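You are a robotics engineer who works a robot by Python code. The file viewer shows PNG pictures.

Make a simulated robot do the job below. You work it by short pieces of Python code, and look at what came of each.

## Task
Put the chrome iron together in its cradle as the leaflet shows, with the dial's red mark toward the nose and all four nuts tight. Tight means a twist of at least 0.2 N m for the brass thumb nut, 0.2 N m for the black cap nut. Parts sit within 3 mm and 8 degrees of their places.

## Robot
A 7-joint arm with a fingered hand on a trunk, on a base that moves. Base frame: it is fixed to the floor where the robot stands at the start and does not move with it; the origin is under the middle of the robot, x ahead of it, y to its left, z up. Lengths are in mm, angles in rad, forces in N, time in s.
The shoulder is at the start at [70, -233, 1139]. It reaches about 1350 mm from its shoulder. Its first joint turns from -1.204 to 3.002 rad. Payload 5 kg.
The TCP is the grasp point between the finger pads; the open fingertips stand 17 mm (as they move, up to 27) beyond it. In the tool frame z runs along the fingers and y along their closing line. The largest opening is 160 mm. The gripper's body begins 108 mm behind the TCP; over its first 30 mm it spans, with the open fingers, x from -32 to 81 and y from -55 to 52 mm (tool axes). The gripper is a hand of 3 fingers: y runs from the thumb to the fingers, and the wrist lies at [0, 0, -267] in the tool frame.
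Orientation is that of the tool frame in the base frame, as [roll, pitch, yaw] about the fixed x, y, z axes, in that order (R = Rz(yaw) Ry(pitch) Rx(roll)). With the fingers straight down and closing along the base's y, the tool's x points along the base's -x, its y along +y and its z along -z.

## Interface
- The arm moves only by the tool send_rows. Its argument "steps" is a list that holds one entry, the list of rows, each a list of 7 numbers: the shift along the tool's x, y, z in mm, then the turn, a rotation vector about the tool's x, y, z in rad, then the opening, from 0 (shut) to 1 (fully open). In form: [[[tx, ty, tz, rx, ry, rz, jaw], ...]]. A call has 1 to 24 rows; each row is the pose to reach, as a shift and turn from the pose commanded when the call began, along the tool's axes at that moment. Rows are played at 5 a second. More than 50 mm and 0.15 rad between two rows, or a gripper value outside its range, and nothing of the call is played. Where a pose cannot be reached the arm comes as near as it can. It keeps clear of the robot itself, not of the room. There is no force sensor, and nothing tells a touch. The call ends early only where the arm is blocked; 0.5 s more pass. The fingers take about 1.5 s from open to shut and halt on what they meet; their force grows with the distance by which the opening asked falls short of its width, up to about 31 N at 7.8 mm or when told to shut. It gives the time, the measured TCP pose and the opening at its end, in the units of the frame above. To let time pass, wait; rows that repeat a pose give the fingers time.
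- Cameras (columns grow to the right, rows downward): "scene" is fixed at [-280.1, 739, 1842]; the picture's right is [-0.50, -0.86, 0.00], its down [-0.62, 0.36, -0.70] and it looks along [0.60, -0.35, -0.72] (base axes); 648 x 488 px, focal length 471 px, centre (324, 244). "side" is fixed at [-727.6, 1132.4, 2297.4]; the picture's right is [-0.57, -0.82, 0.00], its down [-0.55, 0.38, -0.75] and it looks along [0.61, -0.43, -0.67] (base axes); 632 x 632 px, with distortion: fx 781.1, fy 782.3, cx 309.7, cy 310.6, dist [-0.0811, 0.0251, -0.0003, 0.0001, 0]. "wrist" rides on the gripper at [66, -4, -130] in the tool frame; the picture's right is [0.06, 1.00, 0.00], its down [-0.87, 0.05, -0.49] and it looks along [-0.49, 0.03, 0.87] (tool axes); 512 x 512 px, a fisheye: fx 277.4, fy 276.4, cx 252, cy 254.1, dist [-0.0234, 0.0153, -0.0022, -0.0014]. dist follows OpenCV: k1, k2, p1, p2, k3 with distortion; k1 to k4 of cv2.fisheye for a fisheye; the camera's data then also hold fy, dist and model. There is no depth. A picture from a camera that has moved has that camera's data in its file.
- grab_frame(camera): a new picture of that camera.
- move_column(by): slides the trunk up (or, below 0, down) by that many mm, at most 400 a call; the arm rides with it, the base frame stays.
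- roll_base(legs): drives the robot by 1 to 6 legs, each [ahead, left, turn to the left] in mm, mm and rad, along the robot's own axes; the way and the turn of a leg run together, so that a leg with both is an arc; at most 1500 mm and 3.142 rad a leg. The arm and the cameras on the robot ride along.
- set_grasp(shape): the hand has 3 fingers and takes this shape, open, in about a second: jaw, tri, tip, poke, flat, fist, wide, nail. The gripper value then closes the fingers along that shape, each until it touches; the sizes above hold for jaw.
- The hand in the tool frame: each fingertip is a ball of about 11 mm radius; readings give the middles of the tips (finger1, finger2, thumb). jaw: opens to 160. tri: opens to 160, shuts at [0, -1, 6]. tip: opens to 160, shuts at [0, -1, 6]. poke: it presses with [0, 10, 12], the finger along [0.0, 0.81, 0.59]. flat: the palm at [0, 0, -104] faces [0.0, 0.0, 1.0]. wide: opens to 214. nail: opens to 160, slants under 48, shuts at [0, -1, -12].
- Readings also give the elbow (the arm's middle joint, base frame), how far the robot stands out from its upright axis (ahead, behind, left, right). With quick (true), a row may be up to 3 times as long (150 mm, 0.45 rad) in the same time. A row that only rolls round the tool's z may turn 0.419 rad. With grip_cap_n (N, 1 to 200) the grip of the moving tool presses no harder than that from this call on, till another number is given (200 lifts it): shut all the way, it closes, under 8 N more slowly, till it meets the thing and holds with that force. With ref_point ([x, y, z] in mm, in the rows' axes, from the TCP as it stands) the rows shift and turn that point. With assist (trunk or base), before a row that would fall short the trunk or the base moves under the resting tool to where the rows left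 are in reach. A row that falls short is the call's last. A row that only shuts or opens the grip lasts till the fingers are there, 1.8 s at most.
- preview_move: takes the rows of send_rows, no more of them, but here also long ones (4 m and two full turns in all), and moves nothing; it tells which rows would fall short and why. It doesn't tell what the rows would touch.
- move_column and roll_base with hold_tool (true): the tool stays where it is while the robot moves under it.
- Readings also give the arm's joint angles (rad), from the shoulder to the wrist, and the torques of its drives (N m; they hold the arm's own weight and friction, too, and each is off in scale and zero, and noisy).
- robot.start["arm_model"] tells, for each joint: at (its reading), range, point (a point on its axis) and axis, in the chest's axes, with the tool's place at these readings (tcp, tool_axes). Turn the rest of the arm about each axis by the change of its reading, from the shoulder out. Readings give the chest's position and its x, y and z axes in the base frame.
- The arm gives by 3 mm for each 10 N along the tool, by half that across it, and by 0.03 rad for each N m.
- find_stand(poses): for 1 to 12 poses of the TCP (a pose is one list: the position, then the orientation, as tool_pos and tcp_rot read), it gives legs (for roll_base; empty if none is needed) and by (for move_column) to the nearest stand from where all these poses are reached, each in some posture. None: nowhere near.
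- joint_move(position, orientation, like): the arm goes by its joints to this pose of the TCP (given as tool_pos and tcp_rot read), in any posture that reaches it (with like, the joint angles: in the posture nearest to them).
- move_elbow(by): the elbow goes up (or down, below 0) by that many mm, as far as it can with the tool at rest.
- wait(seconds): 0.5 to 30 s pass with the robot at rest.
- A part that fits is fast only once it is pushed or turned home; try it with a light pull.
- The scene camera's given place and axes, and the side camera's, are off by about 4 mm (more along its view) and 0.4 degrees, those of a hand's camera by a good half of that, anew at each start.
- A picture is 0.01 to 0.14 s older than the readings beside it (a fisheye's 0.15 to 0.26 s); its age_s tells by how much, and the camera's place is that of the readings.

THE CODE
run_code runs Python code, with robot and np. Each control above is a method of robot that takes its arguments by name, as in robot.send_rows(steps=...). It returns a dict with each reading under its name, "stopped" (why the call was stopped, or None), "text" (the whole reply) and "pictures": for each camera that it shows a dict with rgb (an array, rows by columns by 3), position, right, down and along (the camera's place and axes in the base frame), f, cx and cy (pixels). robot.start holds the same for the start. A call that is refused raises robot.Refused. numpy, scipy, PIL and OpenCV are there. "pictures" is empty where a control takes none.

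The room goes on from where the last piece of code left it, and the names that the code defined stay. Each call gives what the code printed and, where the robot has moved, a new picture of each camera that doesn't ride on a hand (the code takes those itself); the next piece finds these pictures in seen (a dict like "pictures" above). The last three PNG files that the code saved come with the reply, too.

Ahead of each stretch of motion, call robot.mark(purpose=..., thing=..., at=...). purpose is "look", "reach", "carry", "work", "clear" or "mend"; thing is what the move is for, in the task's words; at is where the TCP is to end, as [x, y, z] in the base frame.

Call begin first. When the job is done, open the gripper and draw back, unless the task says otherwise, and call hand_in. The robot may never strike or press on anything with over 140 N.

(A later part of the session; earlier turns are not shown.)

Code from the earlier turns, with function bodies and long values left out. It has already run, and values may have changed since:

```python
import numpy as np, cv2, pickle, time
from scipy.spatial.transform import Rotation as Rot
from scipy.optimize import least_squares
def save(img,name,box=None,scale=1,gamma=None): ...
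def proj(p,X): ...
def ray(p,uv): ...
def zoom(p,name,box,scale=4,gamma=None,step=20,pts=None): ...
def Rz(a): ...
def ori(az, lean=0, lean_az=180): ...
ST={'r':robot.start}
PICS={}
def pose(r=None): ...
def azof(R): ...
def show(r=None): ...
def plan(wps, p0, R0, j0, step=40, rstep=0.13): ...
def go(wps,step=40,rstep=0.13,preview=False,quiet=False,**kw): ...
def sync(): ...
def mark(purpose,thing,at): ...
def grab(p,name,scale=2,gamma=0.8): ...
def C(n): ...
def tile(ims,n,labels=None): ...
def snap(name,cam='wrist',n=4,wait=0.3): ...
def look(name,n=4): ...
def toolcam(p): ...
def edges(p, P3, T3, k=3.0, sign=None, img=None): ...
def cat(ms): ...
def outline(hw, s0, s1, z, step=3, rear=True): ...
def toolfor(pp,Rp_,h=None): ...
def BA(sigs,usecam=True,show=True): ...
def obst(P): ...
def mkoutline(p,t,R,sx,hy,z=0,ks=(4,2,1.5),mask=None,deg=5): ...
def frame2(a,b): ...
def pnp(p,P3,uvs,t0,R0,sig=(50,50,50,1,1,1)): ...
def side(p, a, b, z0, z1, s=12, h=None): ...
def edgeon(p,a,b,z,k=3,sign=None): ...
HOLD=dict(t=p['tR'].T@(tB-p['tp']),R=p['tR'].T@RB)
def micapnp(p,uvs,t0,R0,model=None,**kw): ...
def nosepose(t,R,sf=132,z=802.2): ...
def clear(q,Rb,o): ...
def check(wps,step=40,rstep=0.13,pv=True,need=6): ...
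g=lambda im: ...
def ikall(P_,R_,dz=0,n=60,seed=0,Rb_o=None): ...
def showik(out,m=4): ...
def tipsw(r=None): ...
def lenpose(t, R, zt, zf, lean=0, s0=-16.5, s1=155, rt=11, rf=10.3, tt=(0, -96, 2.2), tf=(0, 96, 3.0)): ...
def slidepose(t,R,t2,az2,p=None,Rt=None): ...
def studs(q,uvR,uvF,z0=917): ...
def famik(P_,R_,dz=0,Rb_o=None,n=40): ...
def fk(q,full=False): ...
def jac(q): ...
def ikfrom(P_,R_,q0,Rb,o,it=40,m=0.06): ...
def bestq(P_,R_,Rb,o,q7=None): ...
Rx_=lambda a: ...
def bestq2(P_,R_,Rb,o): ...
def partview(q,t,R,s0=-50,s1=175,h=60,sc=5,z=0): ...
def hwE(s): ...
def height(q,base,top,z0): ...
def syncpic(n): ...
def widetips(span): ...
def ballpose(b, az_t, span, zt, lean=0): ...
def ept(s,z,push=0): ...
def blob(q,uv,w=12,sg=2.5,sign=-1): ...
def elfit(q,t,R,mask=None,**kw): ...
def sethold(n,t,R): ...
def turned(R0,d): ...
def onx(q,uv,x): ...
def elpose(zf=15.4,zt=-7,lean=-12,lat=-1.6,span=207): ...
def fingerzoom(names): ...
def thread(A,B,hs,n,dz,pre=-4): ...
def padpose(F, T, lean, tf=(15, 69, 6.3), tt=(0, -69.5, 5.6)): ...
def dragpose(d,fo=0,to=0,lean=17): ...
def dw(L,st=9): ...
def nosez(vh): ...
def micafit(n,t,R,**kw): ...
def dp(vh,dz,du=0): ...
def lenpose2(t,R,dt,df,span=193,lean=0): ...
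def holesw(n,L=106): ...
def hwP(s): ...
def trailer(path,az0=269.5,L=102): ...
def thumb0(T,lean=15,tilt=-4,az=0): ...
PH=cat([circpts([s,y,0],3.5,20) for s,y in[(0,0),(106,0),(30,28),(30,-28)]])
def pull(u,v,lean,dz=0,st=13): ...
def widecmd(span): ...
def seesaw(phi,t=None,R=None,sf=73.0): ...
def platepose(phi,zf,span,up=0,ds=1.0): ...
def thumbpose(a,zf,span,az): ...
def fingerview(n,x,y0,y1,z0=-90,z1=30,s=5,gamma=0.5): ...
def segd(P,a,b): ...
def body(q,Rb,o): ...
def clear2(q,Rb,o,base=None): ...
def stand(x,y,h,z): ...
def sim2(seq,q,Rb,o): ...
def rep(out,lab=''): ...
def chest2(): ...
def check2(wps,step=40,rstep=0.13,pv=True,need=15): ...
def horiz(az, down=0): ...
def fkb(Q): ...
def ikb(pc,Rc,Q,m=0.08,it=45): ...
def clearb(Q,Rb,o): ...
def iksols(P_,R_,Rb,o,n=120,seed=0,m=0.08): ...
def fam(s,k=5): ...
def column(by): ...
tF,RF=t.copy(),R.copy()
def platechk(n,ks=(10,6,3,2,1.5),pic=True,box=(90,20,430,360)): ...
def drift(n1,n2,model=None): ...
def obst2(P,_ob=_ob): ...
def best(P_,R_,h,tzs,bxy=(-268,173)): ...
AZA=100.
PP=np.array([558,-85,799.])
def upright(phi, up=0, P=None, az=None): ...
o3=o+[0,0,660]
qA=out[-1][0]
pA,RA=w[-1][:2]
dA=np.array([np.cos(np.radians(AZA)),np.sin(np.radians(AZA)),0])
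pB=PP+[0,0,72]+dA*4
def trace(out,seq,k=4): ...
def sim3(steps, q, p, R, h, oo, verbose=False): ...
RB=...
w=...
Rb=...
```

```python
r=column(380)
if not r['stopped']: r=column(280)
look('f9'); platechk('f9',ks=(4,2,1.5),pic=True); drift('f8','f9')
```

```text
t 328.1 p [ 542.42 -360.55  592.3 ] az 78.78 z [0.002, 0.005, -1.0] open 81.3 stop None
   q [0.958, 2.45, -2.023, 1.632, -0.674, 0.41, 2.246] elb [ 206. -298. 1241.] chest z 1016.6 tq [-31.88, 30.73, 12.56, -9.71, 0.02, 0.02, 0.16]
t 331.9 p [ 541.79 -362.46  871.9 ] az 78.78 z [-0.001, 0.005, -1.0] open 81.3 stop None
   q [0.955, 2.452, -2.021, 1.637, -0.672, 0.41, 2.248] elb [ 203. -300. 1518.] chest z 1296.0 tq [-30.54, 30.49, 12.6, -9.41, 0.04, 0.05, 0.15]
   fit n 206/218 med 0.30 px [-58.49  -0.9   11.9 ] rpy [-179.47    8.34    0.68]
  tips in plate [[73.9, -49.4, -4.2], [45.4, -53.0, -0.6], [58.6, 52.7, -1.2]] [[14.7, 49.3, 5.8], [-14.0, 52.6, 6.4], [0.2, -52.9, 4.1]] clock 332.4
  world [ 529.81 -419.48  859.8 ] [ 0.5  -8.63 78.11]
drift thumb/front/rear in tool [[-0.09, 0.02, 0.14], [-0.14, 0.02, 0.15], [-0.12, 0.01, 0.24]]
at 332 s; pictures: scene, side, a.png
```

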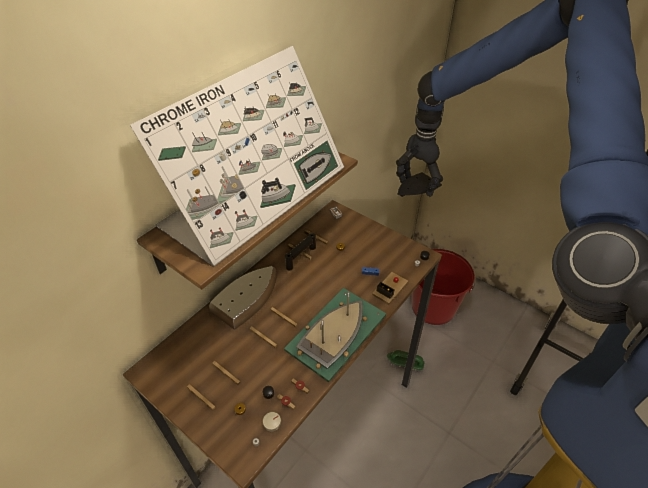

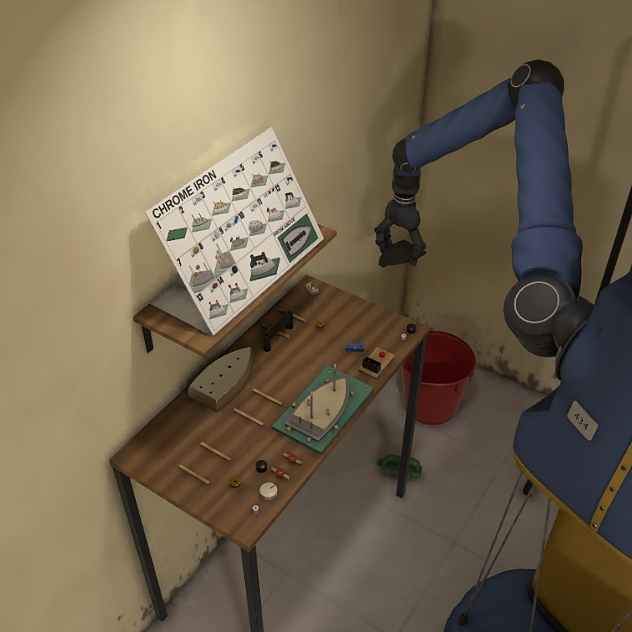

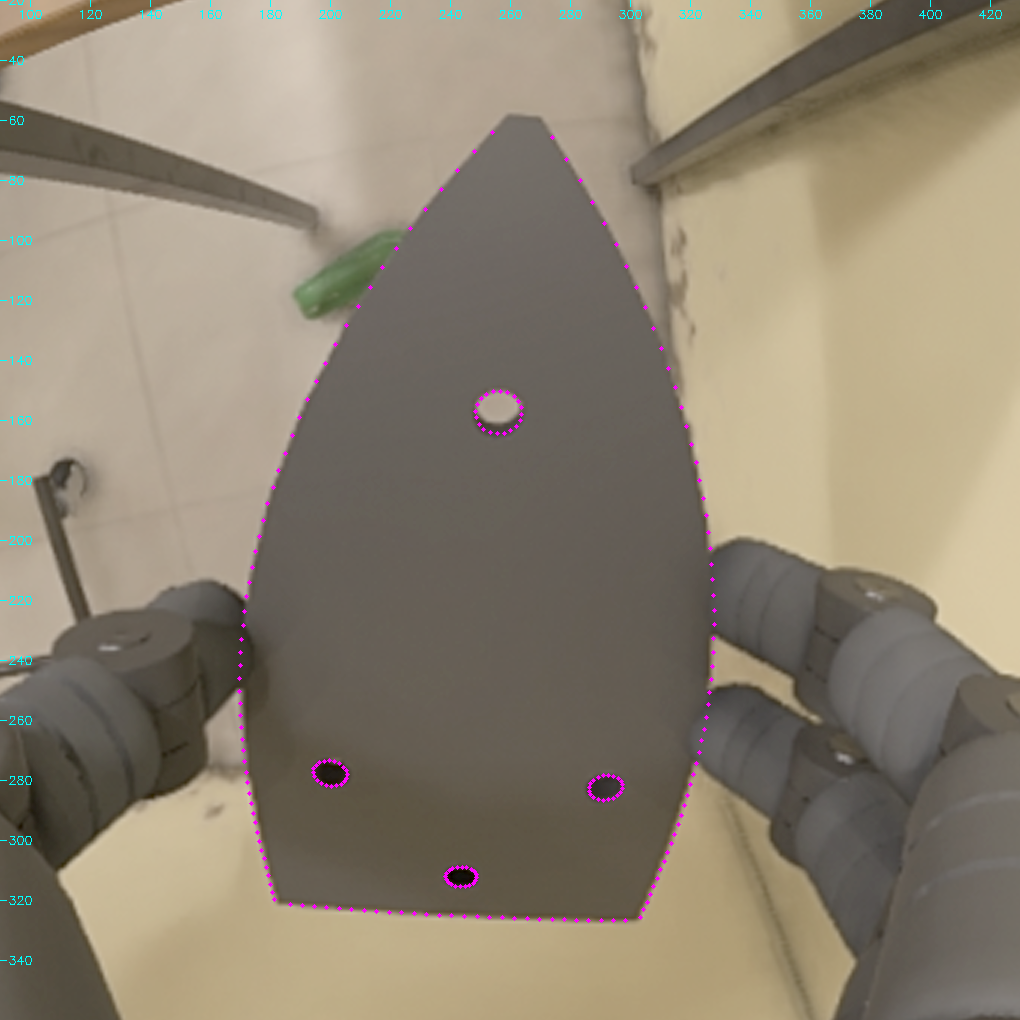

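```python
syncpic('f9')
w=[toolfor(*upright(12,52,P=PP+[-22,-290,0],az=82))+(None,20),toolfor(*upright(22,45,P=PP+[-5,-130,0],az=90))+(None,),toolfor(*upright(45,25,P=PP+[0,-35,0],az=97))+(None,),toolfor(*upright(70,14))+(None,),toolfor(*upright(90,8))+(None,)]
if check2(w,30,0.1):
    go(w,30,0.1); look('g0'); platechk('g0',ks=(4,2,1.5),pic=False); drift('f9','g0'); grab(C('g0'),'a.png',2,0.7)
    Rw=PICS['g0']['tR']@HOLD['R']; tw=PICS['g0']['tp']+PICS['g0']['tR']@HOLD['t']
    print('nose dir',Rw[:,0],'lean to pins side',np.degrees(np.arcsin(-Rw[:,0]@np.r_[Rw[:2,2],0])),'corners',np.array([[-14.7,44,-3],[-14.7,-44,-3]])@Rw.T+tw)
```

```text
sim q [ 1.62  2.4  -2.24  1.34 -0.44  1.52  2.07] elb [ 207. -358. 1246.] err 0.0 {'table': 68} margin 0.11 j2
23 rows: every row is in reach
t 338.2 p [558.83 -89.01 881.4 ] az 103.82 z [-0.161, 0.975, -0.151] open 81.1 stop None
   q [1.614, 2.407, -2.229, 1.344, -0.466, 1.508, 2.04] elb [ 202. -350. 1257.] chest z 1295.7 tq [-29.01, -0.63, 18.68, -2.12, 1.37, 2.92, 0.08]
   meas-cmd [-0.45  2.26  0.09] [-0.33 -0.05 -0.09]
   fit n 201/218 med 0.27 px [-59.2   -0.62  11.12] rpy [-179.64    7.18    0.46]
  tips in plate [[74.4, -49.3, -3.7], [45.9, -52.9, -0.7], [59.4, 52.8, -0.7]] [[14.7, 49.3, 5.8], [-14.0, 52.6, 6.4], [0.2, -52.9, 4.1]] clock 338.7
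  world [558.42 -86.9  820.9 ] [ -8.44 -88.61 108.27]
drift thumb/front/rear in tool [[-0.53, 0.05, 0.8], [-0.26, 0.01, 0.75], [-0.35, 0.1, 0.04]]
nose dir [-0.01  0.02  1.  ] lean to pins side 1.3727599514721514 corners [[514.67 -91.79 805.97]
 [601.38 -76.77 806.29]]
at 339 s; pictures: scene, side, a.png
```

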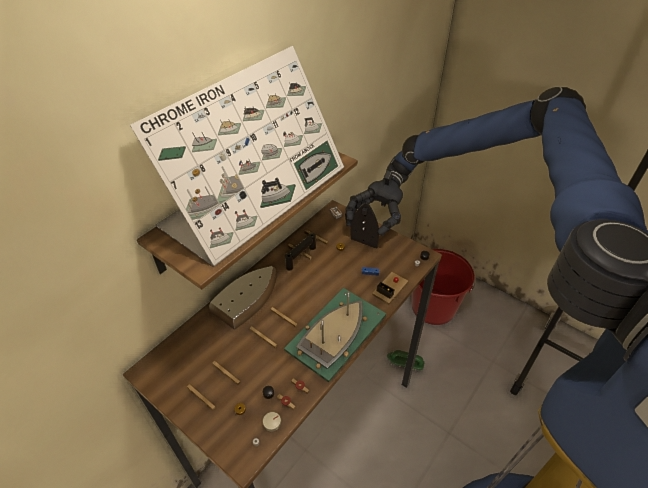

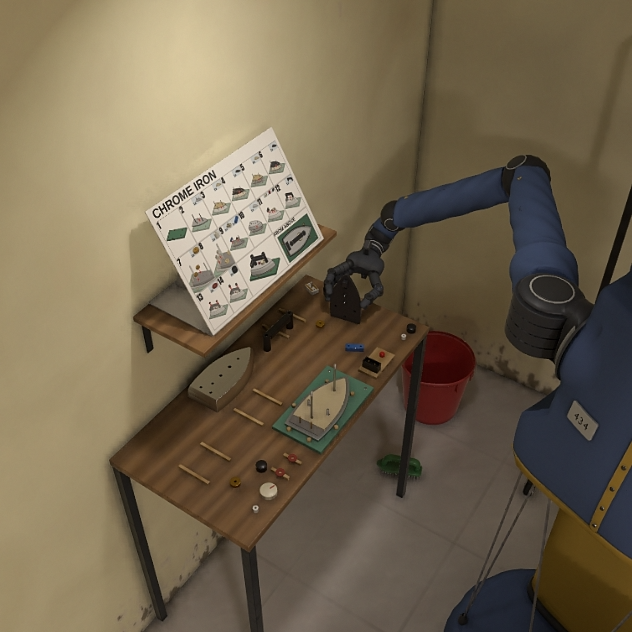

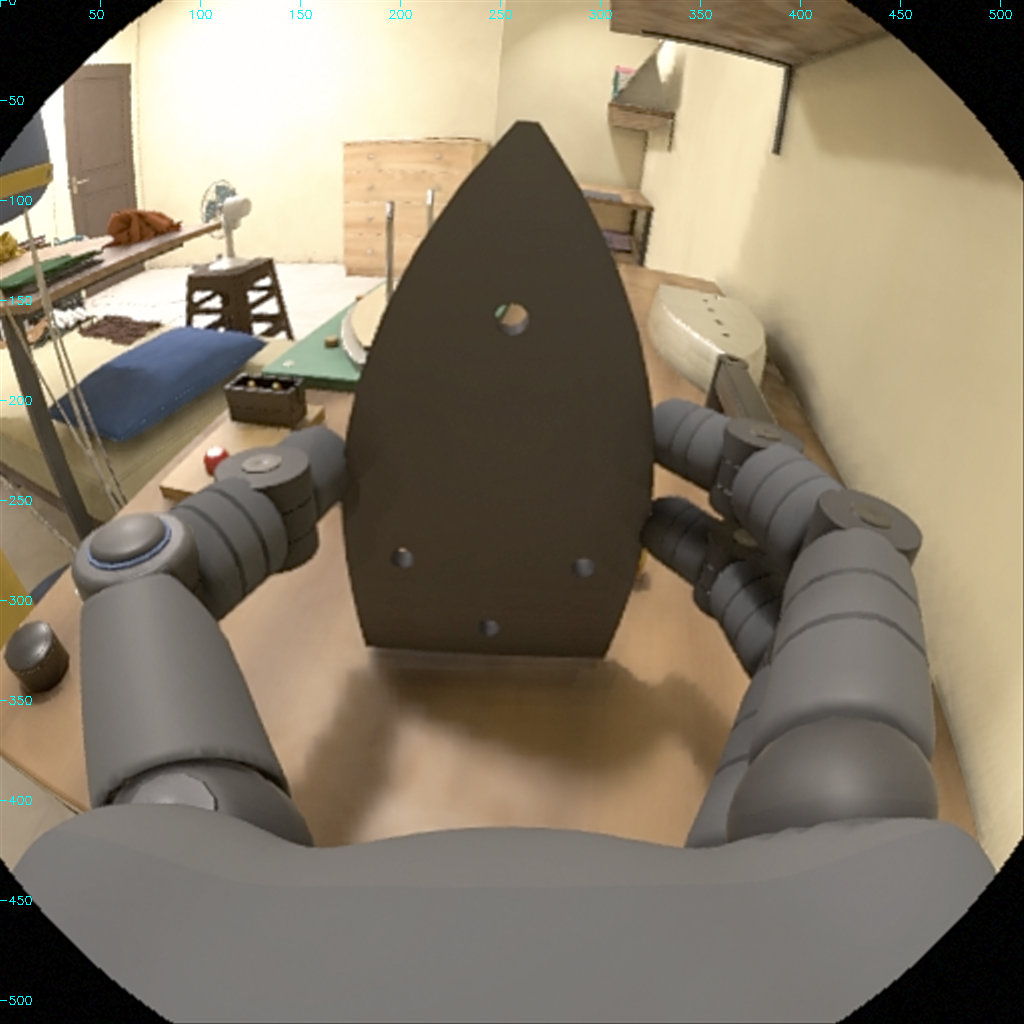

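```python
snap('gs','scene',n=8); snap('gd','side',n=8)
PO=cat([outline(hwP,-14.7,148,0)])
def fito(n,t0,R0):
    q_=toolcam(PICS[n]); P,T=PO; Nn=np.c_[T[:,1],-T[:,0],0*T[:,0]]; t,R,b=t0.copy(),R0.copy(),0.
    for k in(3,2,1.5):
        E,nn,g,_=edges(q_,(P+Nn*b)@R.T+t,T@R.T,k); u=g>6
        f=lambda x:((proj(q_,(P[u]+Nn[u]*x[6])@(Rot.from_rotvec(x[3:6]).as_matrix()@R).T+t+x[:3])-E[u])*nn[u]).sum(1)
        s=least_squares(lambda x:np.r_[f(x),x[6]/1.0],np.r_[np.zeros(6),b],loss='cauchy',f_scale=.3,x_scale=[1,1,1,.01,.01,.01,1]); t=t+s.x[:3]; R=Rot.from_rotvec(s.x[3:6]).as_matrix()@R; b=s.x[6]
    Rw=PICS[n]['tR']@R; print(n,u.sum(),'b %.2f'%b,t,Rot.from_matrix(R).as_euler('xyz',degrees=True),'world pitch %.2f'%np.degrees(np.arctan2(Rw[2,0],Rw[2,2])),'z',(PICS[n]['tp']+PICS[n]['tR']@t)[2].round(2))
    return t,R
for n in('f4','f5','f7','f8','f9','g0'): fito(n,HOLD['t'],HOLD['R'])
# upright lines
q=C('g0')
def vline(q,a,b,k=2.5):
    a=np.array(a,float); b=np.array(b,float); ra,rb=ray(q,a)[0],ray(q,b)[0]; P=q['position']+1000*(ra+np.linspace(0,1,25)[:,None]*(rb-ra)); T=np.tile((rb-ra)/np.linalg.norm(rb-ra),(25,1))
    E,nn,g,_=edges(q,P,T,k); r=ray(q,E[g>3]); n=np.linalg.svd(r)[2][-1]; return n*np.sign(n[0]),len(r)
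for a,b in(((34,40),(38,110)),((65,36),(67,100)),((172.3,74),(172.8,135)),((250,5),(248,60)),((394,38),(389,75))): n,k=vline(q,a,b); print(a,k,n,'tilt %.2f'%np.degrees(np.arcsin(n[2])))
pts=np.array([[152,0,-3.1],[-14.7,44,-6.2],[-14.7,-44,-6.2],[0,0,-6.2],[106,0,-6.2]])@Rw.T+tw
Pw=(PO[0]+[0,0,-6.2])@Rw.T+tw
save(tile([zoom(PICS['gs'],None,(340,190,395,255),9,0.6,step=10,pts=proj(PICS['gs'],Pw[::3])),zoom(PICS['gd'],None,(320,265,375,330),9,0.6,step=10,pts=proj(PICS['gd'],Pw[::3]))],2),'a.png')
```

```text
f4 101 b -2.98 [-53.37  -1.27   2.67] [179.95   8.76   0.29] world pitch 9.05 z 15.77
f5 100 b -2.92 [-53.51  -1.2    2.32] [-179.44    7.92    0.63] world pitch 8.21 z 15.71
f7 116 b -3.08 [-53.17  -1.23   2.91] [-179.42    8.55    0.65] world pitch 8.83 z 26.52
f8 125 b -2.86 [-53.55  -1.04   3.94] [-179.43    8.65    0.64] world pitch 8.93 z 208.09
f9 123 b -3.19 [-53.05  -1.11   3.33] [-179.57    8.95    0.63] world pitch 9.23 z 868.4
g0 127 b -3.28 [-54.11  -0.97   2.64] [-179.56    8.91    0.52] world pitch 90.35 z 827.19
(34, 40) 25 [ 0.61  0.79 -0.01] tilt -0.66
(65, 36) 25 [ 0.7   0.72 -0.  ] tilt -0.15
(172.3, 74) 25 [ 0.9   0.43 -0.  ] tilt -0.15
(250, 5) 25 [0.98 0.19 0.  ] tilt 0.12
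(394, 38) 25 [ 0.95 -0.29  0.11] tilt 6.13
at 339 s; pictures: a.png
```

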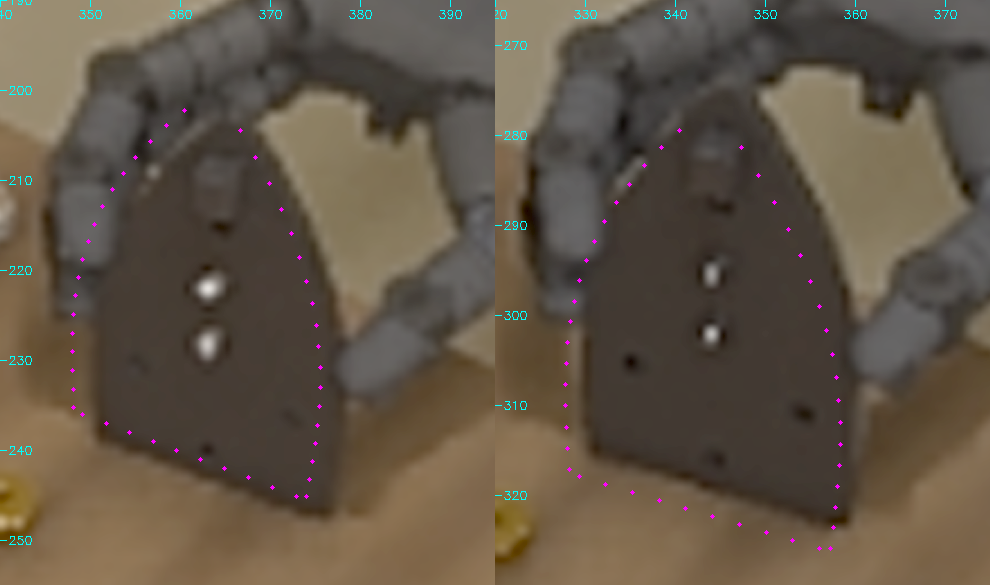

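```python
def fito(n,t0,R0,verbose=True):
    q_=toolcam(PICS[n]); t,R,b=t0.copy(),R0.copy(),0.; cam=(q_['position']-t)@R
    Ph,Th=PH; Nh=-np.c_[Th[:,1],-Th[:,0],0*Th[:,0]]; d=Ph-cam; d[:,2]=0; d/=np.linalg.norm(d,axis=1)[:,None]; m=(Nh*d).sum(1)>-0.1
    Po,To=PO; No=np.c_[To[:,1],-To[:,0],0*To[:,0]]; d=Po-cam; d[:,2]=0; mo=(No*d).sum(1)>0
    P=np.r_[Po[mo],Ph[m]]; T=np.r_[To[mo],Th[m]]; Nn=np.r_[No[mo],Nh[m]]
    for k in(3,2,1.5):
        E,nn,g,_=edges(q_,(P+Nn*b)@R.T+t,T@R.T,k); u=g>6
        f=lambda x:((proj(q_,(P[u]+Nn[u]*x[6])@(Rot.from_rotvec(x[3:6]).as_matrix()@R).T+t+x[:3])-E[u])*nn[u]).sum(1)
        s=least_squares(lambda x:np.r_[f(x),x[6]*np.ones(12)*.5],np.r_[np.zeros(6),b],loss='soft_l1',f_scale=.3,x_scale=[1,1,1,.01,.01,.01,1]); t=t+s.x[:3]; R=Rot.from_rotvec(s.x[3:6]).as_matrix()@R; b=s.x[6]
    Rw=PICS[n]['tR']@R
    if verbose: print(n,u.sum(),'b %.2f'%b,'med %.2f'%np.median(abs(s.fun)),t,Rot.from_matrix(R).as_euler('xyz',degrees=True),'world pitch %.2f'%np.degrees(np.arctan2(Rw[2,0],Rw[2,2])),'z',(PICS[n]['tp']+PICS[n]['tR']@t)[2].round(2))
    return t,R
for n in('f4','f5','f7','f8','f9','g0'): fito(n,HOLD['t'],HOLD['R'])
n='f3'; fito(n,PICS[n]['tR'].T@(tF-PICS[n]['tp']),PICS[n]['tR'].T@RF)
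ims=[]
for n in('f9','g0'):
    for box in((245,48,285,78),(236,142,276,172),(172,305,212,335),(280,305,320,335)): ims.append(zoom(PICS[n],None,box,6,0.7,step=10))
save(tile(ims,4),'a.png')
```

```text
f4 144 b 0.37 med 0.35 [-57.96  -1.1   10.81] [179.87   7.03   0.25] world pitch 7.31 z 7.6
f5 137 b 0.27 med 0.29 [-58.02  -0.88  10.07] [-179.71    6.91    0.44] world pitch 7.19 z 7.94
f7 158 b 0.24 med 0.37 [-57.9   -0.96  10.98] [-179.5     7.85    0.62] world pitch 8.14 z 18.43
f8 165 b 0.21 med 0.39 [-58.05  -0.88  11.45] [-179.4     8.15    0.62] world pitch 8.43 z 200.56
f9 164 b 0.23 med 0.42 [-58.12  -0.88  11.78] [-179.48    8.24    0.65] world pitch 8.52 z 859.92
g0 166 b 0.45 med 0.29 [-59.03  -0.54  11.52] [-179.89    6.79    0.42] world pitch 88.23 z 821.01
f3 133 b 0.40 med 0.22 [-50.15   1.29  60.96] [179.4    7.7   -0.35] world pitch 7.35 z 8.54
at 339 s; pictures: a.png
```

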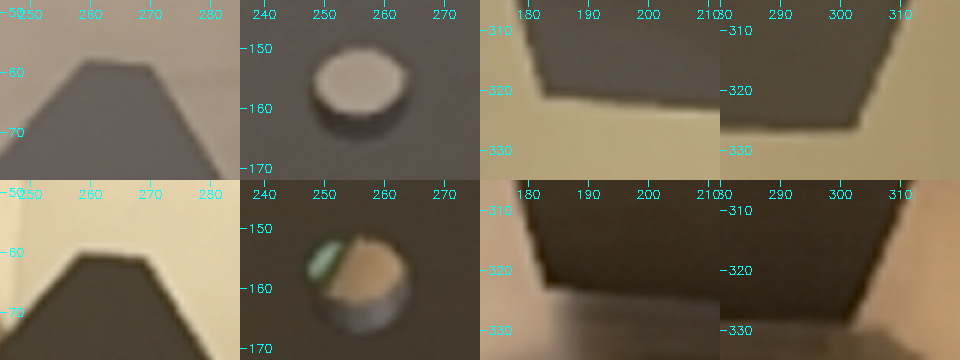

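```python
t1,R1=fito('g0',HOLD['t'],HOLD['R']); HOLD['R']=Rot.from_matrix([R1,HOLD['R']]).mean().as_matrix(); HOLD['t']=(t1+HOLD['t'])/2
syncpic('g0'); PP=np.array([558,-84,799.])
w=[toolfor(*upright(89.8,3))+(None,3),toolfor(*upright(89.8,-0.4))+(None,1.2)]
go(w); print(ST['r']['joint torques'])
look('g1'); t1,R1=fito('g1',HOLD['t'],HOLD['R']); platechk('g1',ks=(3,2,1.5),pic=False); print(ST['r']['joint torques'])
Rw=PICS['g1']['tR']@R1; tw=PICS['g1']['tp']+PICS['g1']['tR']@t1; print(np.array([[-14.7,44,-3],[-14.7,-44,-3]])@Rw.T+tw)
zoom(C('g1'),'a.png',(160,290,330,360),6,0.7,step=10)
```

```text
g0 166 b 0.45 med 0.29 [-59.03  -0.54  11.52] [-179.89    6.79    0.42] world pitch 88.23 z 821.01
t 340.0 p [560.08 -90.78 875.4 ] az 103.88 z [-0.161, 0.979, -0.125] open 81.1 stop None
   q [1.642, 2.398, -2.253, 1.314, -0.464, 1.539, 2.035] elb [ 210. -349. 1244.] chest z 1295.1 tq [-29.46, -1.61, 12.86, -2.89, 0.42, 0.76, 0.24]
   meas-cmd [ 0.77 -0.02  2.02] [ 0.02 -0.12 -0.41]
[-29.46, -1.61, 12.86, -2.89, 0.42, 0.76, 0.24]
g1 134 b 0.38 med 0.23 [-58.23  -0.62  12.53] [-179.48    8.11    0.54] world pitch 91.09 z 816.07
   fit n 174/218 med 0.26 px [-58.61  -0.51  11.67] rpy [-179.07    8.07    0.48]
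  tips in plate [[73.8, -49.3, -3.7], [45.4, -52.7, -0.2], [58.9, 52.9, -1.6]] [[14.7, 49.3, 5.8], [-14.0, 52.6, 6.4], [0.2, -52.9, 4.1]] clock 340.5
  world [559.44 -86.54 815.8 ] [-176.34  -88.94  -83.26]
[-28.88, -2.69, 12.62, -2.14, 0.57, 0.6, 0.22]
[[515.28 -90.06 801.43]
 [601.95 -74.82 801.43]]
at 340 s; pictures: scene, side, a.png
```

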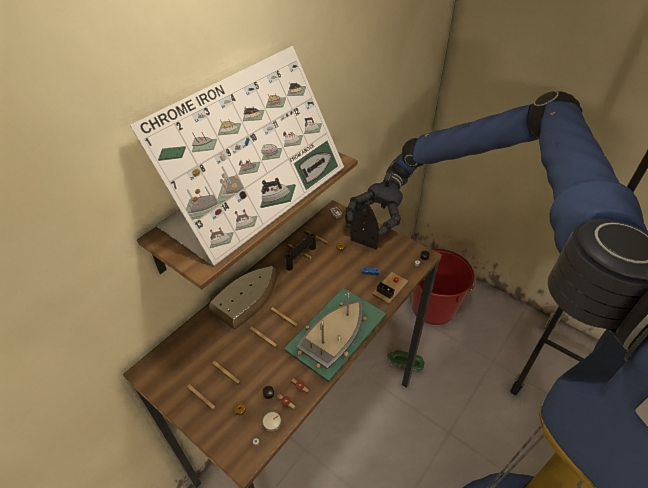

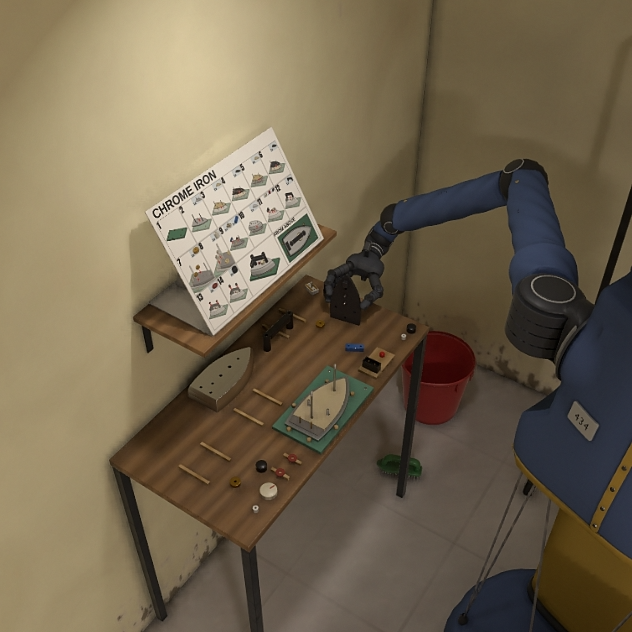

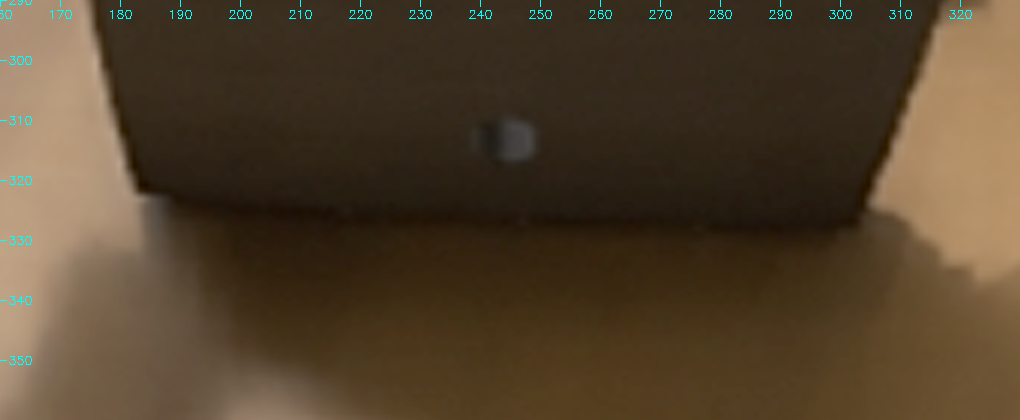

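```python
go([(ST['cp']+dA*1.3+[0,0,0.8],None,None),(None,None,None)],grip_cap_n=4)
look('g2'); t1,R1=fito('g2',HOLD['t'],HOLD['R']); platechk('g2',ks=(3,2,1.5),pic=False); print(ST['r']['joint torques'])
Rw=PICS['g2']['tR']@R1; tw=PICS['g2']['tp']+PICS['g2']['tR']@t1; print(np.array([[-14.7,44,-3],[-14.7,-44,-3]])@Rw.T+tw)
zoom(C('g2'),'a.png',(90,20,430,360),3,0.7,step=20)
```

```text
t 341.3 p [559.97 -91.06 875.4 ] az 103.93 z [-0.167, 0.978, -0.124] open 82.2 stop None
   q [1.642, 2.396, -2.255, 1.314, -0.464, 1.539, 2.035] elb [ 207. -349. 1245.] chest z 1294.9 tq [-29.27, -1.29, 12.9, -2.2, 0.62, 0.18, 0.13]
   meas-cmd [ 0.89 -1.58  1.22] [ 0.07 -0.07 -0.07]
g2 138 b 0.37 med 0.22 [-58.05  -0.63  11.35] [-179.45    7.01    0.5 ] world pitch 89.88 z 816.29
   fit n 176/218 med 0.20 px [-58.43  -0.48  10.53] rpy [-178.79    6.96    0.42]
  tips in plate [[73.9, -50.5, -3.0], [45.0, -52.8, -0.2], [58.4, 53.5, -2.4]] [[15.1, 50.5, 5.6], [-14.0, 52.6, 6.4], [0.1, -53.6, 4.7]] clock 341.8
  world [559.4  -87.87 816.02] [-31.33 -89.79 132.23]
[-28.15, -1.99, 13.25, -2.61, 0.54, 0.32, 0.16]
[[515.28 -91.94 801.56]
 [601.88 -76.3  801.6 ]]
at 342 s; pictures: scene, side, a.png
```

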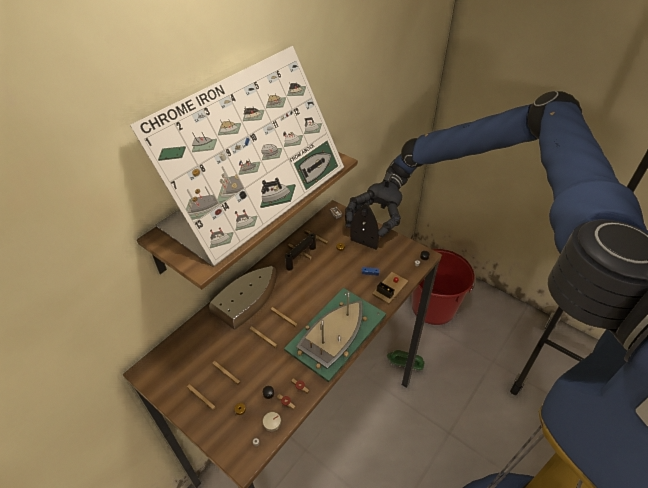

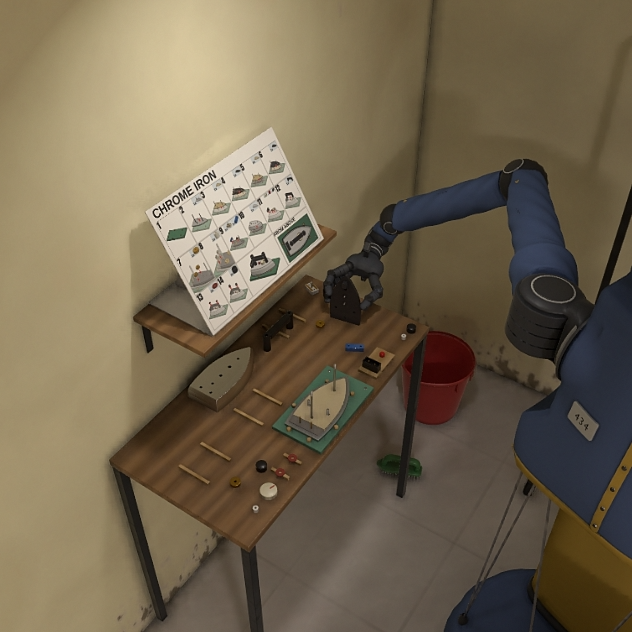

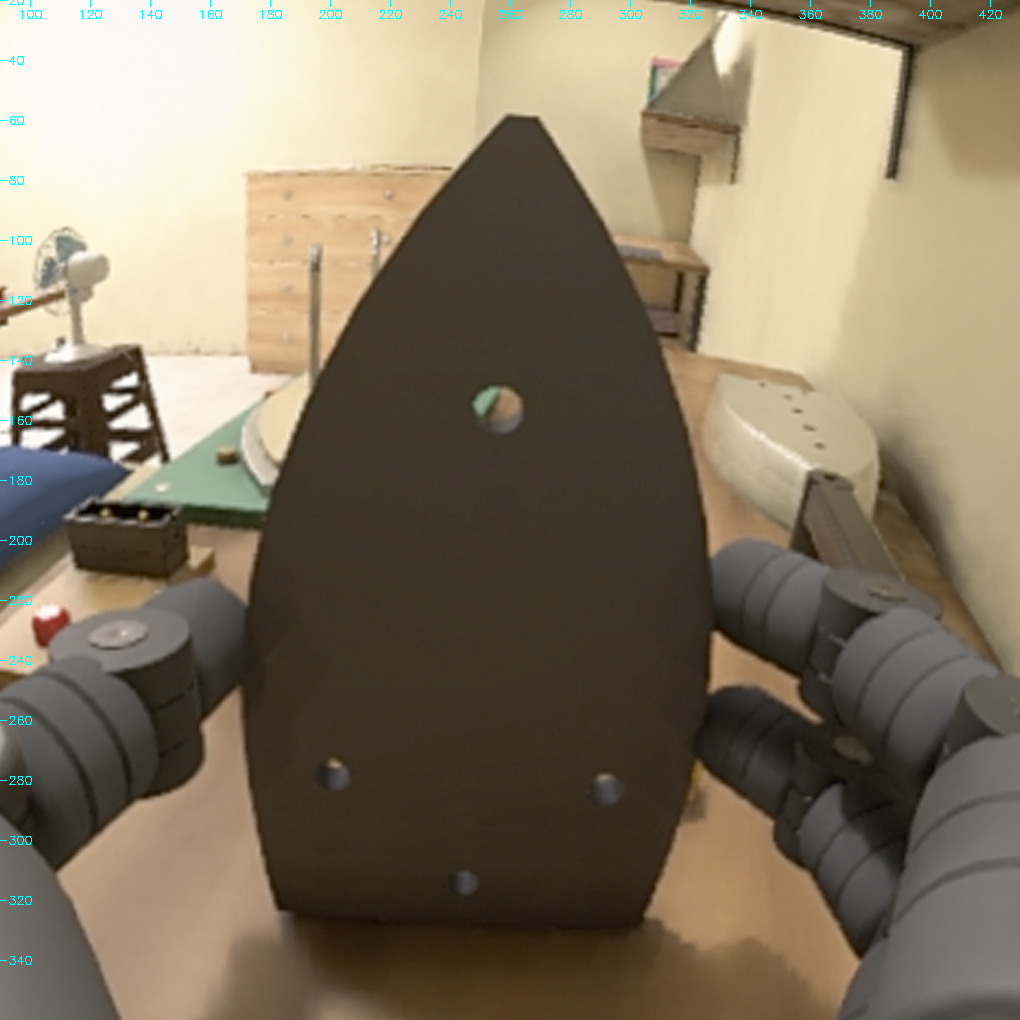

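```python
mark('mend','pressure plate',ST['cp'])
go([(None,None,widecmd(s)) for s in(95,98.5,102,105.5,109,113,119,127)],quiet=True)
look('g3'); platechk('g3',ks=(6,3,2,1.5),pic=False); t1,R1=fito('g3',HOLD['t'],HOLD['R']); show()
zoom(C('g3'),'a.png',(90,20,430,360),3,0.7,step=20)
```

```text
fit n 180/218 med 0.22 px [-56.83  -0.28  10.45] rpy [-178.64    8.08    0.33]
  tips in plate [[72.9, -63.8, -4.4], [41.7, -62.1, -0.5], [56.4, 64.3, -4.4]] [[15.8, 63.8, 6.1], [-15.6, 62.0, 6.5], [-0.2, -64.3, 5.4]] clock 344.8
  world [559.98 -87.82 816.41] [-172.1   -89.05  -87.12]
g3 141 b 0.40 med 0.20 [-56.43  -0.83  11.5 ] [179.7    8.19   0.59] world pitch 91.05 z 816.67
t 344.8 p [560.38 -91.11 874.1 ] az 102.90 z [-0.162, 0.979, -0.124] open 100.9 stop None
   q [1.644, 2.398, -2.257, 1.314, -0.466, 1.536, 2.035] elb [ 206. -349. 1244.] chest z 1294.9 tq [-29.14, -2.55, 15.54, -2.84, 0.92, 1.4, 0.18]
at 345 s; pictures: scene, side, a.png
```

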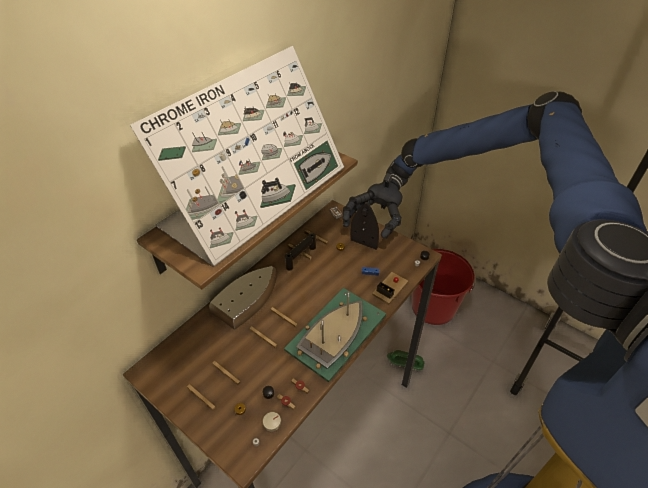

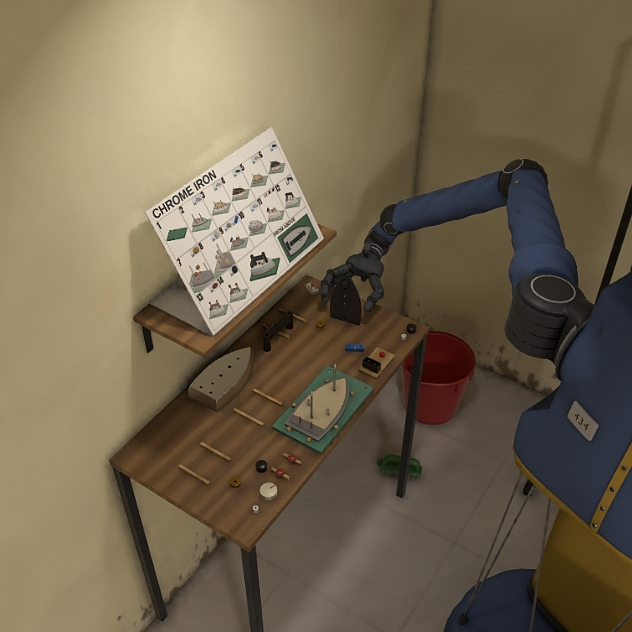

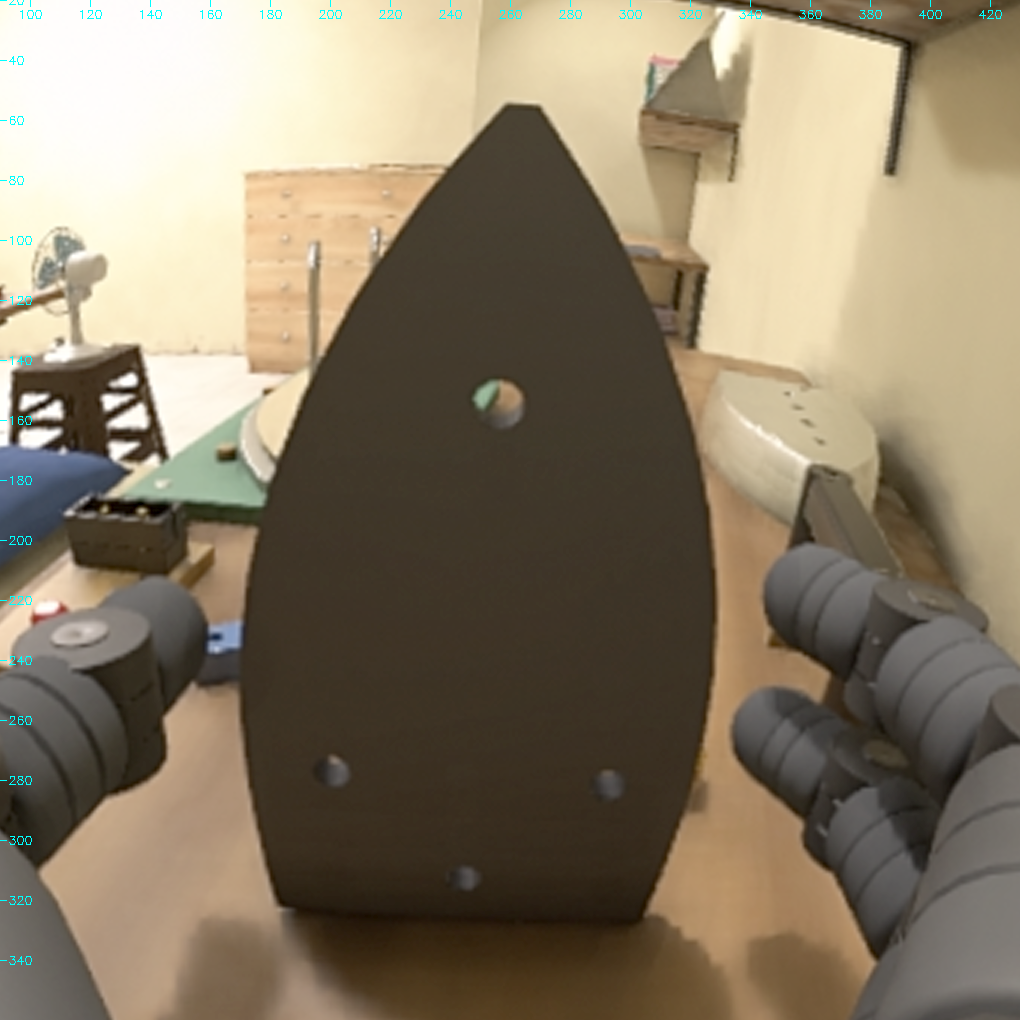

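```python
snap('g4',wait=0.6,n=4); drift('g3','g4')
tU=PICS['g3']['tp']+PICS['g3']['tR']@HOLD['t']; RU=PICS['g3']['tR']@HOLD['R']
foot=tU+RU@[-14.7,0,-3.1]; azU=np.degrees(np.arctan2(-RU[1,2],-RU[0,2])); print(foot,azU)
dA=np.array([np.cos(np.radians(azU)),np.sin(np.radians(azU)),0])
sync(); Rb,o=chest2(); qA=np.array(ST['r']['joint angles']); pA,RA=pose(); h0=azof(Rb)
pB=foot+[0,0,70]+dA*4
res=[]
for turn in(0,8,15,22):
  for dz in(-60,-130,-200):
   for pit in(14,):
    RB=horiz(azU+180,pit)
    steps=[('go',[(pA-dA*45,None,None),(pA-dA*85+[0,0,50],horiz(azU,45),None),(np.array([530,-215,930.]),ori(150),None)]),('turn',turn),('col',dz),
       ('go',[(np.array([440,-170,950.]),ori(215),None),(np.array([440,-70,960.]),horiz(270,80),None),(np.array([470,-25,945.]),horiz(280,55),None),(np.array([530,-30,905.]),horiz(280,28),None),(pB+dA*43+[0,0,10],RB,None),(pB,None,None)])]
    out,seq,h,oo=sim3(steps,qA,pA,RA,h0,o); rep(out,'%d %d'%(turn,dz))
```

```text
drift thumb/front/rear in tool [[0.01, -0.0, 0.01], [0.0, -0.0, 0.0], [0.0, -0.0, -0.0]]
[559.39 -84.53 801.77] 100.78003401247472
0 -60 q [-1.11  2.35 -0.53  2.04 -1.13  0.06  0.15] elb [ 483.  342. 1378.] err 106.1 {'table': 63, 'shelf': 22, 'studs': 19, 'parts': 42, 'leaflet': 23} margin 0.02 j1
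0 -130 q [-0.9   2.37 -0.64  2.11 -1.2   0.04  0.08] elb [ 467.  309. 1382.] err 191.1 {'table': 63, 'shelf': 27, 'studs': 19, 'parts': 42, 'leaflet': 29} margin 0.02 j1
0 -200 q [-0.67  2.38 -0.73  2.16 -1.32  0.03 -0.01] elb [ 444.  257. 1382.] err 238.1 {'table': 63, 'shelf': 37, 'studs': 20, 'parts': 42, 'leaflet': 38} margin 0.02 j1
8 -60 q [-1.13  2.28 -0.71  2.05 -0.96  0.05  0.18] elb [ 474.  410. 1359.] err 35.6 {'table': 63, 'shelf': 25, 'studs': 20, 'parts': 42, 'leaflet': 27} margin 0.02 j2
8 -130 q [-0.88  2.3  -0.85  2.12 -1.06  0.02  0.09] elb [ 463.  370. 1370.] err 102.8 {'table': 63, 'shelf': 28, 'studs': 21, 'parts': 42, 'leaflet': 30} margin 0.02 j1
8 -200 q [-0.62  2.33 -0.97  2.17 -1.19 -0.   -0.01] elb [ 441.  314. 1379.] err 142.7 {'table': 63, 'shelf': 36, 'studs': 22, 'parts': 42, 'leaflet': 38} margin 0.02 j1
15 -60 q [-1.13  2.18 -0.83  2.04 -0.86  0.03  0.18] elb [ 469.  450. 1342.] err 0.0 {'table': 63, 'shelf': 26, 'studs': 21, 'parts': 42, 'leaflet': 30} margin 0.02 j2
15 -130 q [-1.11  2.32 -1.    2.12 -0.7   0.05  0.15] elb [ 432.  500. 1308.] err 20.8 {'table': 63, 'shelf': 43, 'studs': 20, 'parts': 42, 'leaflet': 50} margin 0.02 j2
15 -200 q [-0.67  2.3  -1.17  2.16 -0.98 -0.01 -0.  ] elb [ 431.  396. 1359.] err 57.3 {'table': 63, 'shelf': 40, 'studs': 23, 'parts': 42, 'leaflet': 43} margin 0.02 j1
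22 -60 q [-0.97  2.03 -1.01  2.02 -0.88 -0.01  0.15] elb [ 475.  448. 1342.] err 0.0 {'table': 63, 'shelf': 21, 'studs': 24, 'parts': 42, 'leaflet': 25} margin 0.02 j3
22 -130 q [-1.13  2.2  -1.11  2.11 -0.6   0.03  0.15] elb [ 429.  536. 1280.] err 8.2 {'table': 63, 'shelf': 46, 'studs': 21, 'parts': 42, 'leaflet': 52} margin 0.02 j2
22 -200 q [-1.13  2.3  -1.26  2.16 -0.45  0.04  0.09] elb [ 395.  574. 1235.] err 33.1 {'table': 63, 'shelf': 50, 'studs': 20, 'parts': 42, 'leaflet': 58} margin 0.02 j2
at 345 s; pictures: none, as the robot has not moved
```

```python
RB=horiz(azU+180,14)
for turn,dz in((0,0),(12,0),(20,0),(12,-100),(20,-100),(20,-160),(28,-160)):
    steps=[('go',[(pA-dA*45,None,None),(pA-dA*85+[0,0,30],horiz(azU,45),None),(np.array([520,-200,905.]),ori(150),None)]),('turn',turn),
       ('go',[(np.array([440,-150,900.]),ori(230),None),(np.array([440,-50,915.]),horiz(275,75),None),(np.array([465,-20,915.]),horiz(280,50),None)]),('col',dz),('go',[(np.array([530,-30,898.]),horiz(280,28),None),(pB+dA*43+[0,0,10],RB,None),(pB,None,None)])]
    out,seq,h,oo=sim3(steps,qA,pA,RA,h0,o); rep(out,'%d %d'%(turn,dz))
    if (turn,dz)==(20,-100): trace(out,seq,5)
```

```text
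0 0 q [-1.13  2.11 -0.3   1.93 -1.42 -0.05  0.13] elb [ 523.  231. 1382.] err 2.7 {'table': 63, 'shelf': -1, 'studs': 26, 'parts': 44, 'leaflet': 0} margin 0.02 j1
12 0 q [-0.82  1.9  -0.7   1.93 -1.36 -0.11  0.11] elb [ 524.  256. 1383.] err 0.0 {'table': 63, 'shelf': -4, 'studs': 31, 'parts': 42, 'leaflet': -3} margin 0.03 j5
20 0 q [-0.54  1.83 -1.1   1.92 -1.26 -0.12  0.1 ] elb [ 517.  300. 1382.] err 0.0 {'table': 63, 'shelf': -1, 'studs': 32, 'parts': 42, 'leaflet': 0} margin 0.02 j2
12 -100 q [-0.73  2.12 -0.91  2.07 -1.19 -0.04  0.08] elb [ 488.  323. 1380.] err 0.0 {'table': 63, 'shelf': 14, 'studs': 26, 'parts': 42, 'leaflet': 15} margin 0.05 j2
20 -100 q [-0.65  2.05 -1.16  2.06 -1.05 -0.05  0.08] elb [ 480.  380. 1368.] err 0.0 {'table': 63, 'shelf': 17, 'studs': 27, 'parts': 42, 'leaflet': 19} margin 0.02 j2
0 [ 563. -106.  874.] [ 1.65  2.39 -2.28  1.28 -0.46  1.57  2.03] [ 217. -351. 1239.] 0 {}
5 [ 571. -148.  884.] [ 1.46  2.36 -2.24  1.29 -0.44  1.48  2.01] [ 230. -347. 1310.] 0 {}
10 [ 575. -170.  901.] [ 1.19  2.37 -2.09  1.45 -0.46  1.19  2.01] [ 235. -329. 1418.] 0 {}
15 [ 561. -181.  904.] [ 0.94  2.35 -2.01  1.58 -0.42  0.98  1.84] [ 258. -285. 1502.] 0 {}
20 [ 543. -190.  905.] [ 0.72  2.37 -1.93  1.74 -0.39  0.73  1.63] [ 272. -236. 1568.] 0 {}
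25 [ 524. -198.  905.] [ 0.57  2.4  -1.87  1.92 -0.37  0.4   1.43] [ 274. -196. 1616.] 0 {}
30 [ 520. -200.  905.] [ 0.69  2.54 -2.27  1.87 -0.23  0.4   1.35] [ 282. -112. 1623.] 0 {}
35 [ 502. -189.  904.] [ 0.64  2.52 -2.42  1.89 -0.05  0.4   1.1 ] [ 307.  -55. 1633.] 0 {}
40 [ 480. -175.  902.] [ 0.58  2.49 -2.45  1.95  0.04  0.36  0.74] [ 319.  -30. 1641.] 0 {}
45 [ 458. -161.  901.] [ 0.52  2.46 -2.47  2.01  0.12  0.31  0.37] [ 331.   -5. 1647.] 0 {}
50 [ 440. -141.  901.] [ 0.44  2.42 -2.46  2.07  0.17  0.26  0.03] [ 348.   31. 1651.] 0 {}
55 [440. -95. 908.] [ 0.25  2.37 -2.28  2.17  0.11  0.15 -0.21] [ 374.  110. 1659.] 0 {}
60 [440. -50. 915.] [ 0.09  2.36 -2.08  2.26  0.02  0.02 -0.44] [ 383.  177. 1665.] 0 {}
65 [461. -25. 915.] [-0.16  2.27 -1.66  2.3  -0.39 -0.16 -0.18] [ 419.  278. 1623.] 0 {}
70 [465. -20. 915.] [-0.2   2.37 -1.61  2.34 -0.47 -0.1  -0.18] [ 382.  302. 1604.] 0 {}
75 [504. -26. 905.] [-0.36  2.33 -1.43  2.27 -0.67 -0.04 -0.07] [ 397.  361. 1530.] 0 {'shelf': 52, 'leaflet': 55}
80 [545. -36. 886.] [-0.6   2.13 -1.14  2.12 -1.04 -0.01  0.08] [ 459.  395. 1409.] 0 {'shelf': 33, 'studs': 43, 'parts': 51, 'leaflet': 39}
84 [559. -81. 872.] [-0.65  2.05 -1.16  2.06 -1.05 -0.05  0.08] [ 480.  380. 1368.] 0 {'shelf': 17, 'studs': 31, 'parts': 50, 'leaflet': 19}
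20 -160 q [-1.13  2.28 -1.14  2.14 -0.56  0.04  0.13] elb [ 414.  546. 1268.] err 0.0 {'table': 63, 'shelf': 53, 'studs': 20, 'parts': 42, 'leaflet': 61} margin 0.02 j1
28 -160 q [-0.44  2.07 -1.55  2.09 -0.91 -0.06  0.01] elb [ 447.  431. 1348.] err 52.5 {'table': 63, 'shelf': 30, 'studs': 28, 'parts': 42, 'leaflet': 34} margin 0.02 j2
at 345 s; pictures: none, as the robot has not moved
```

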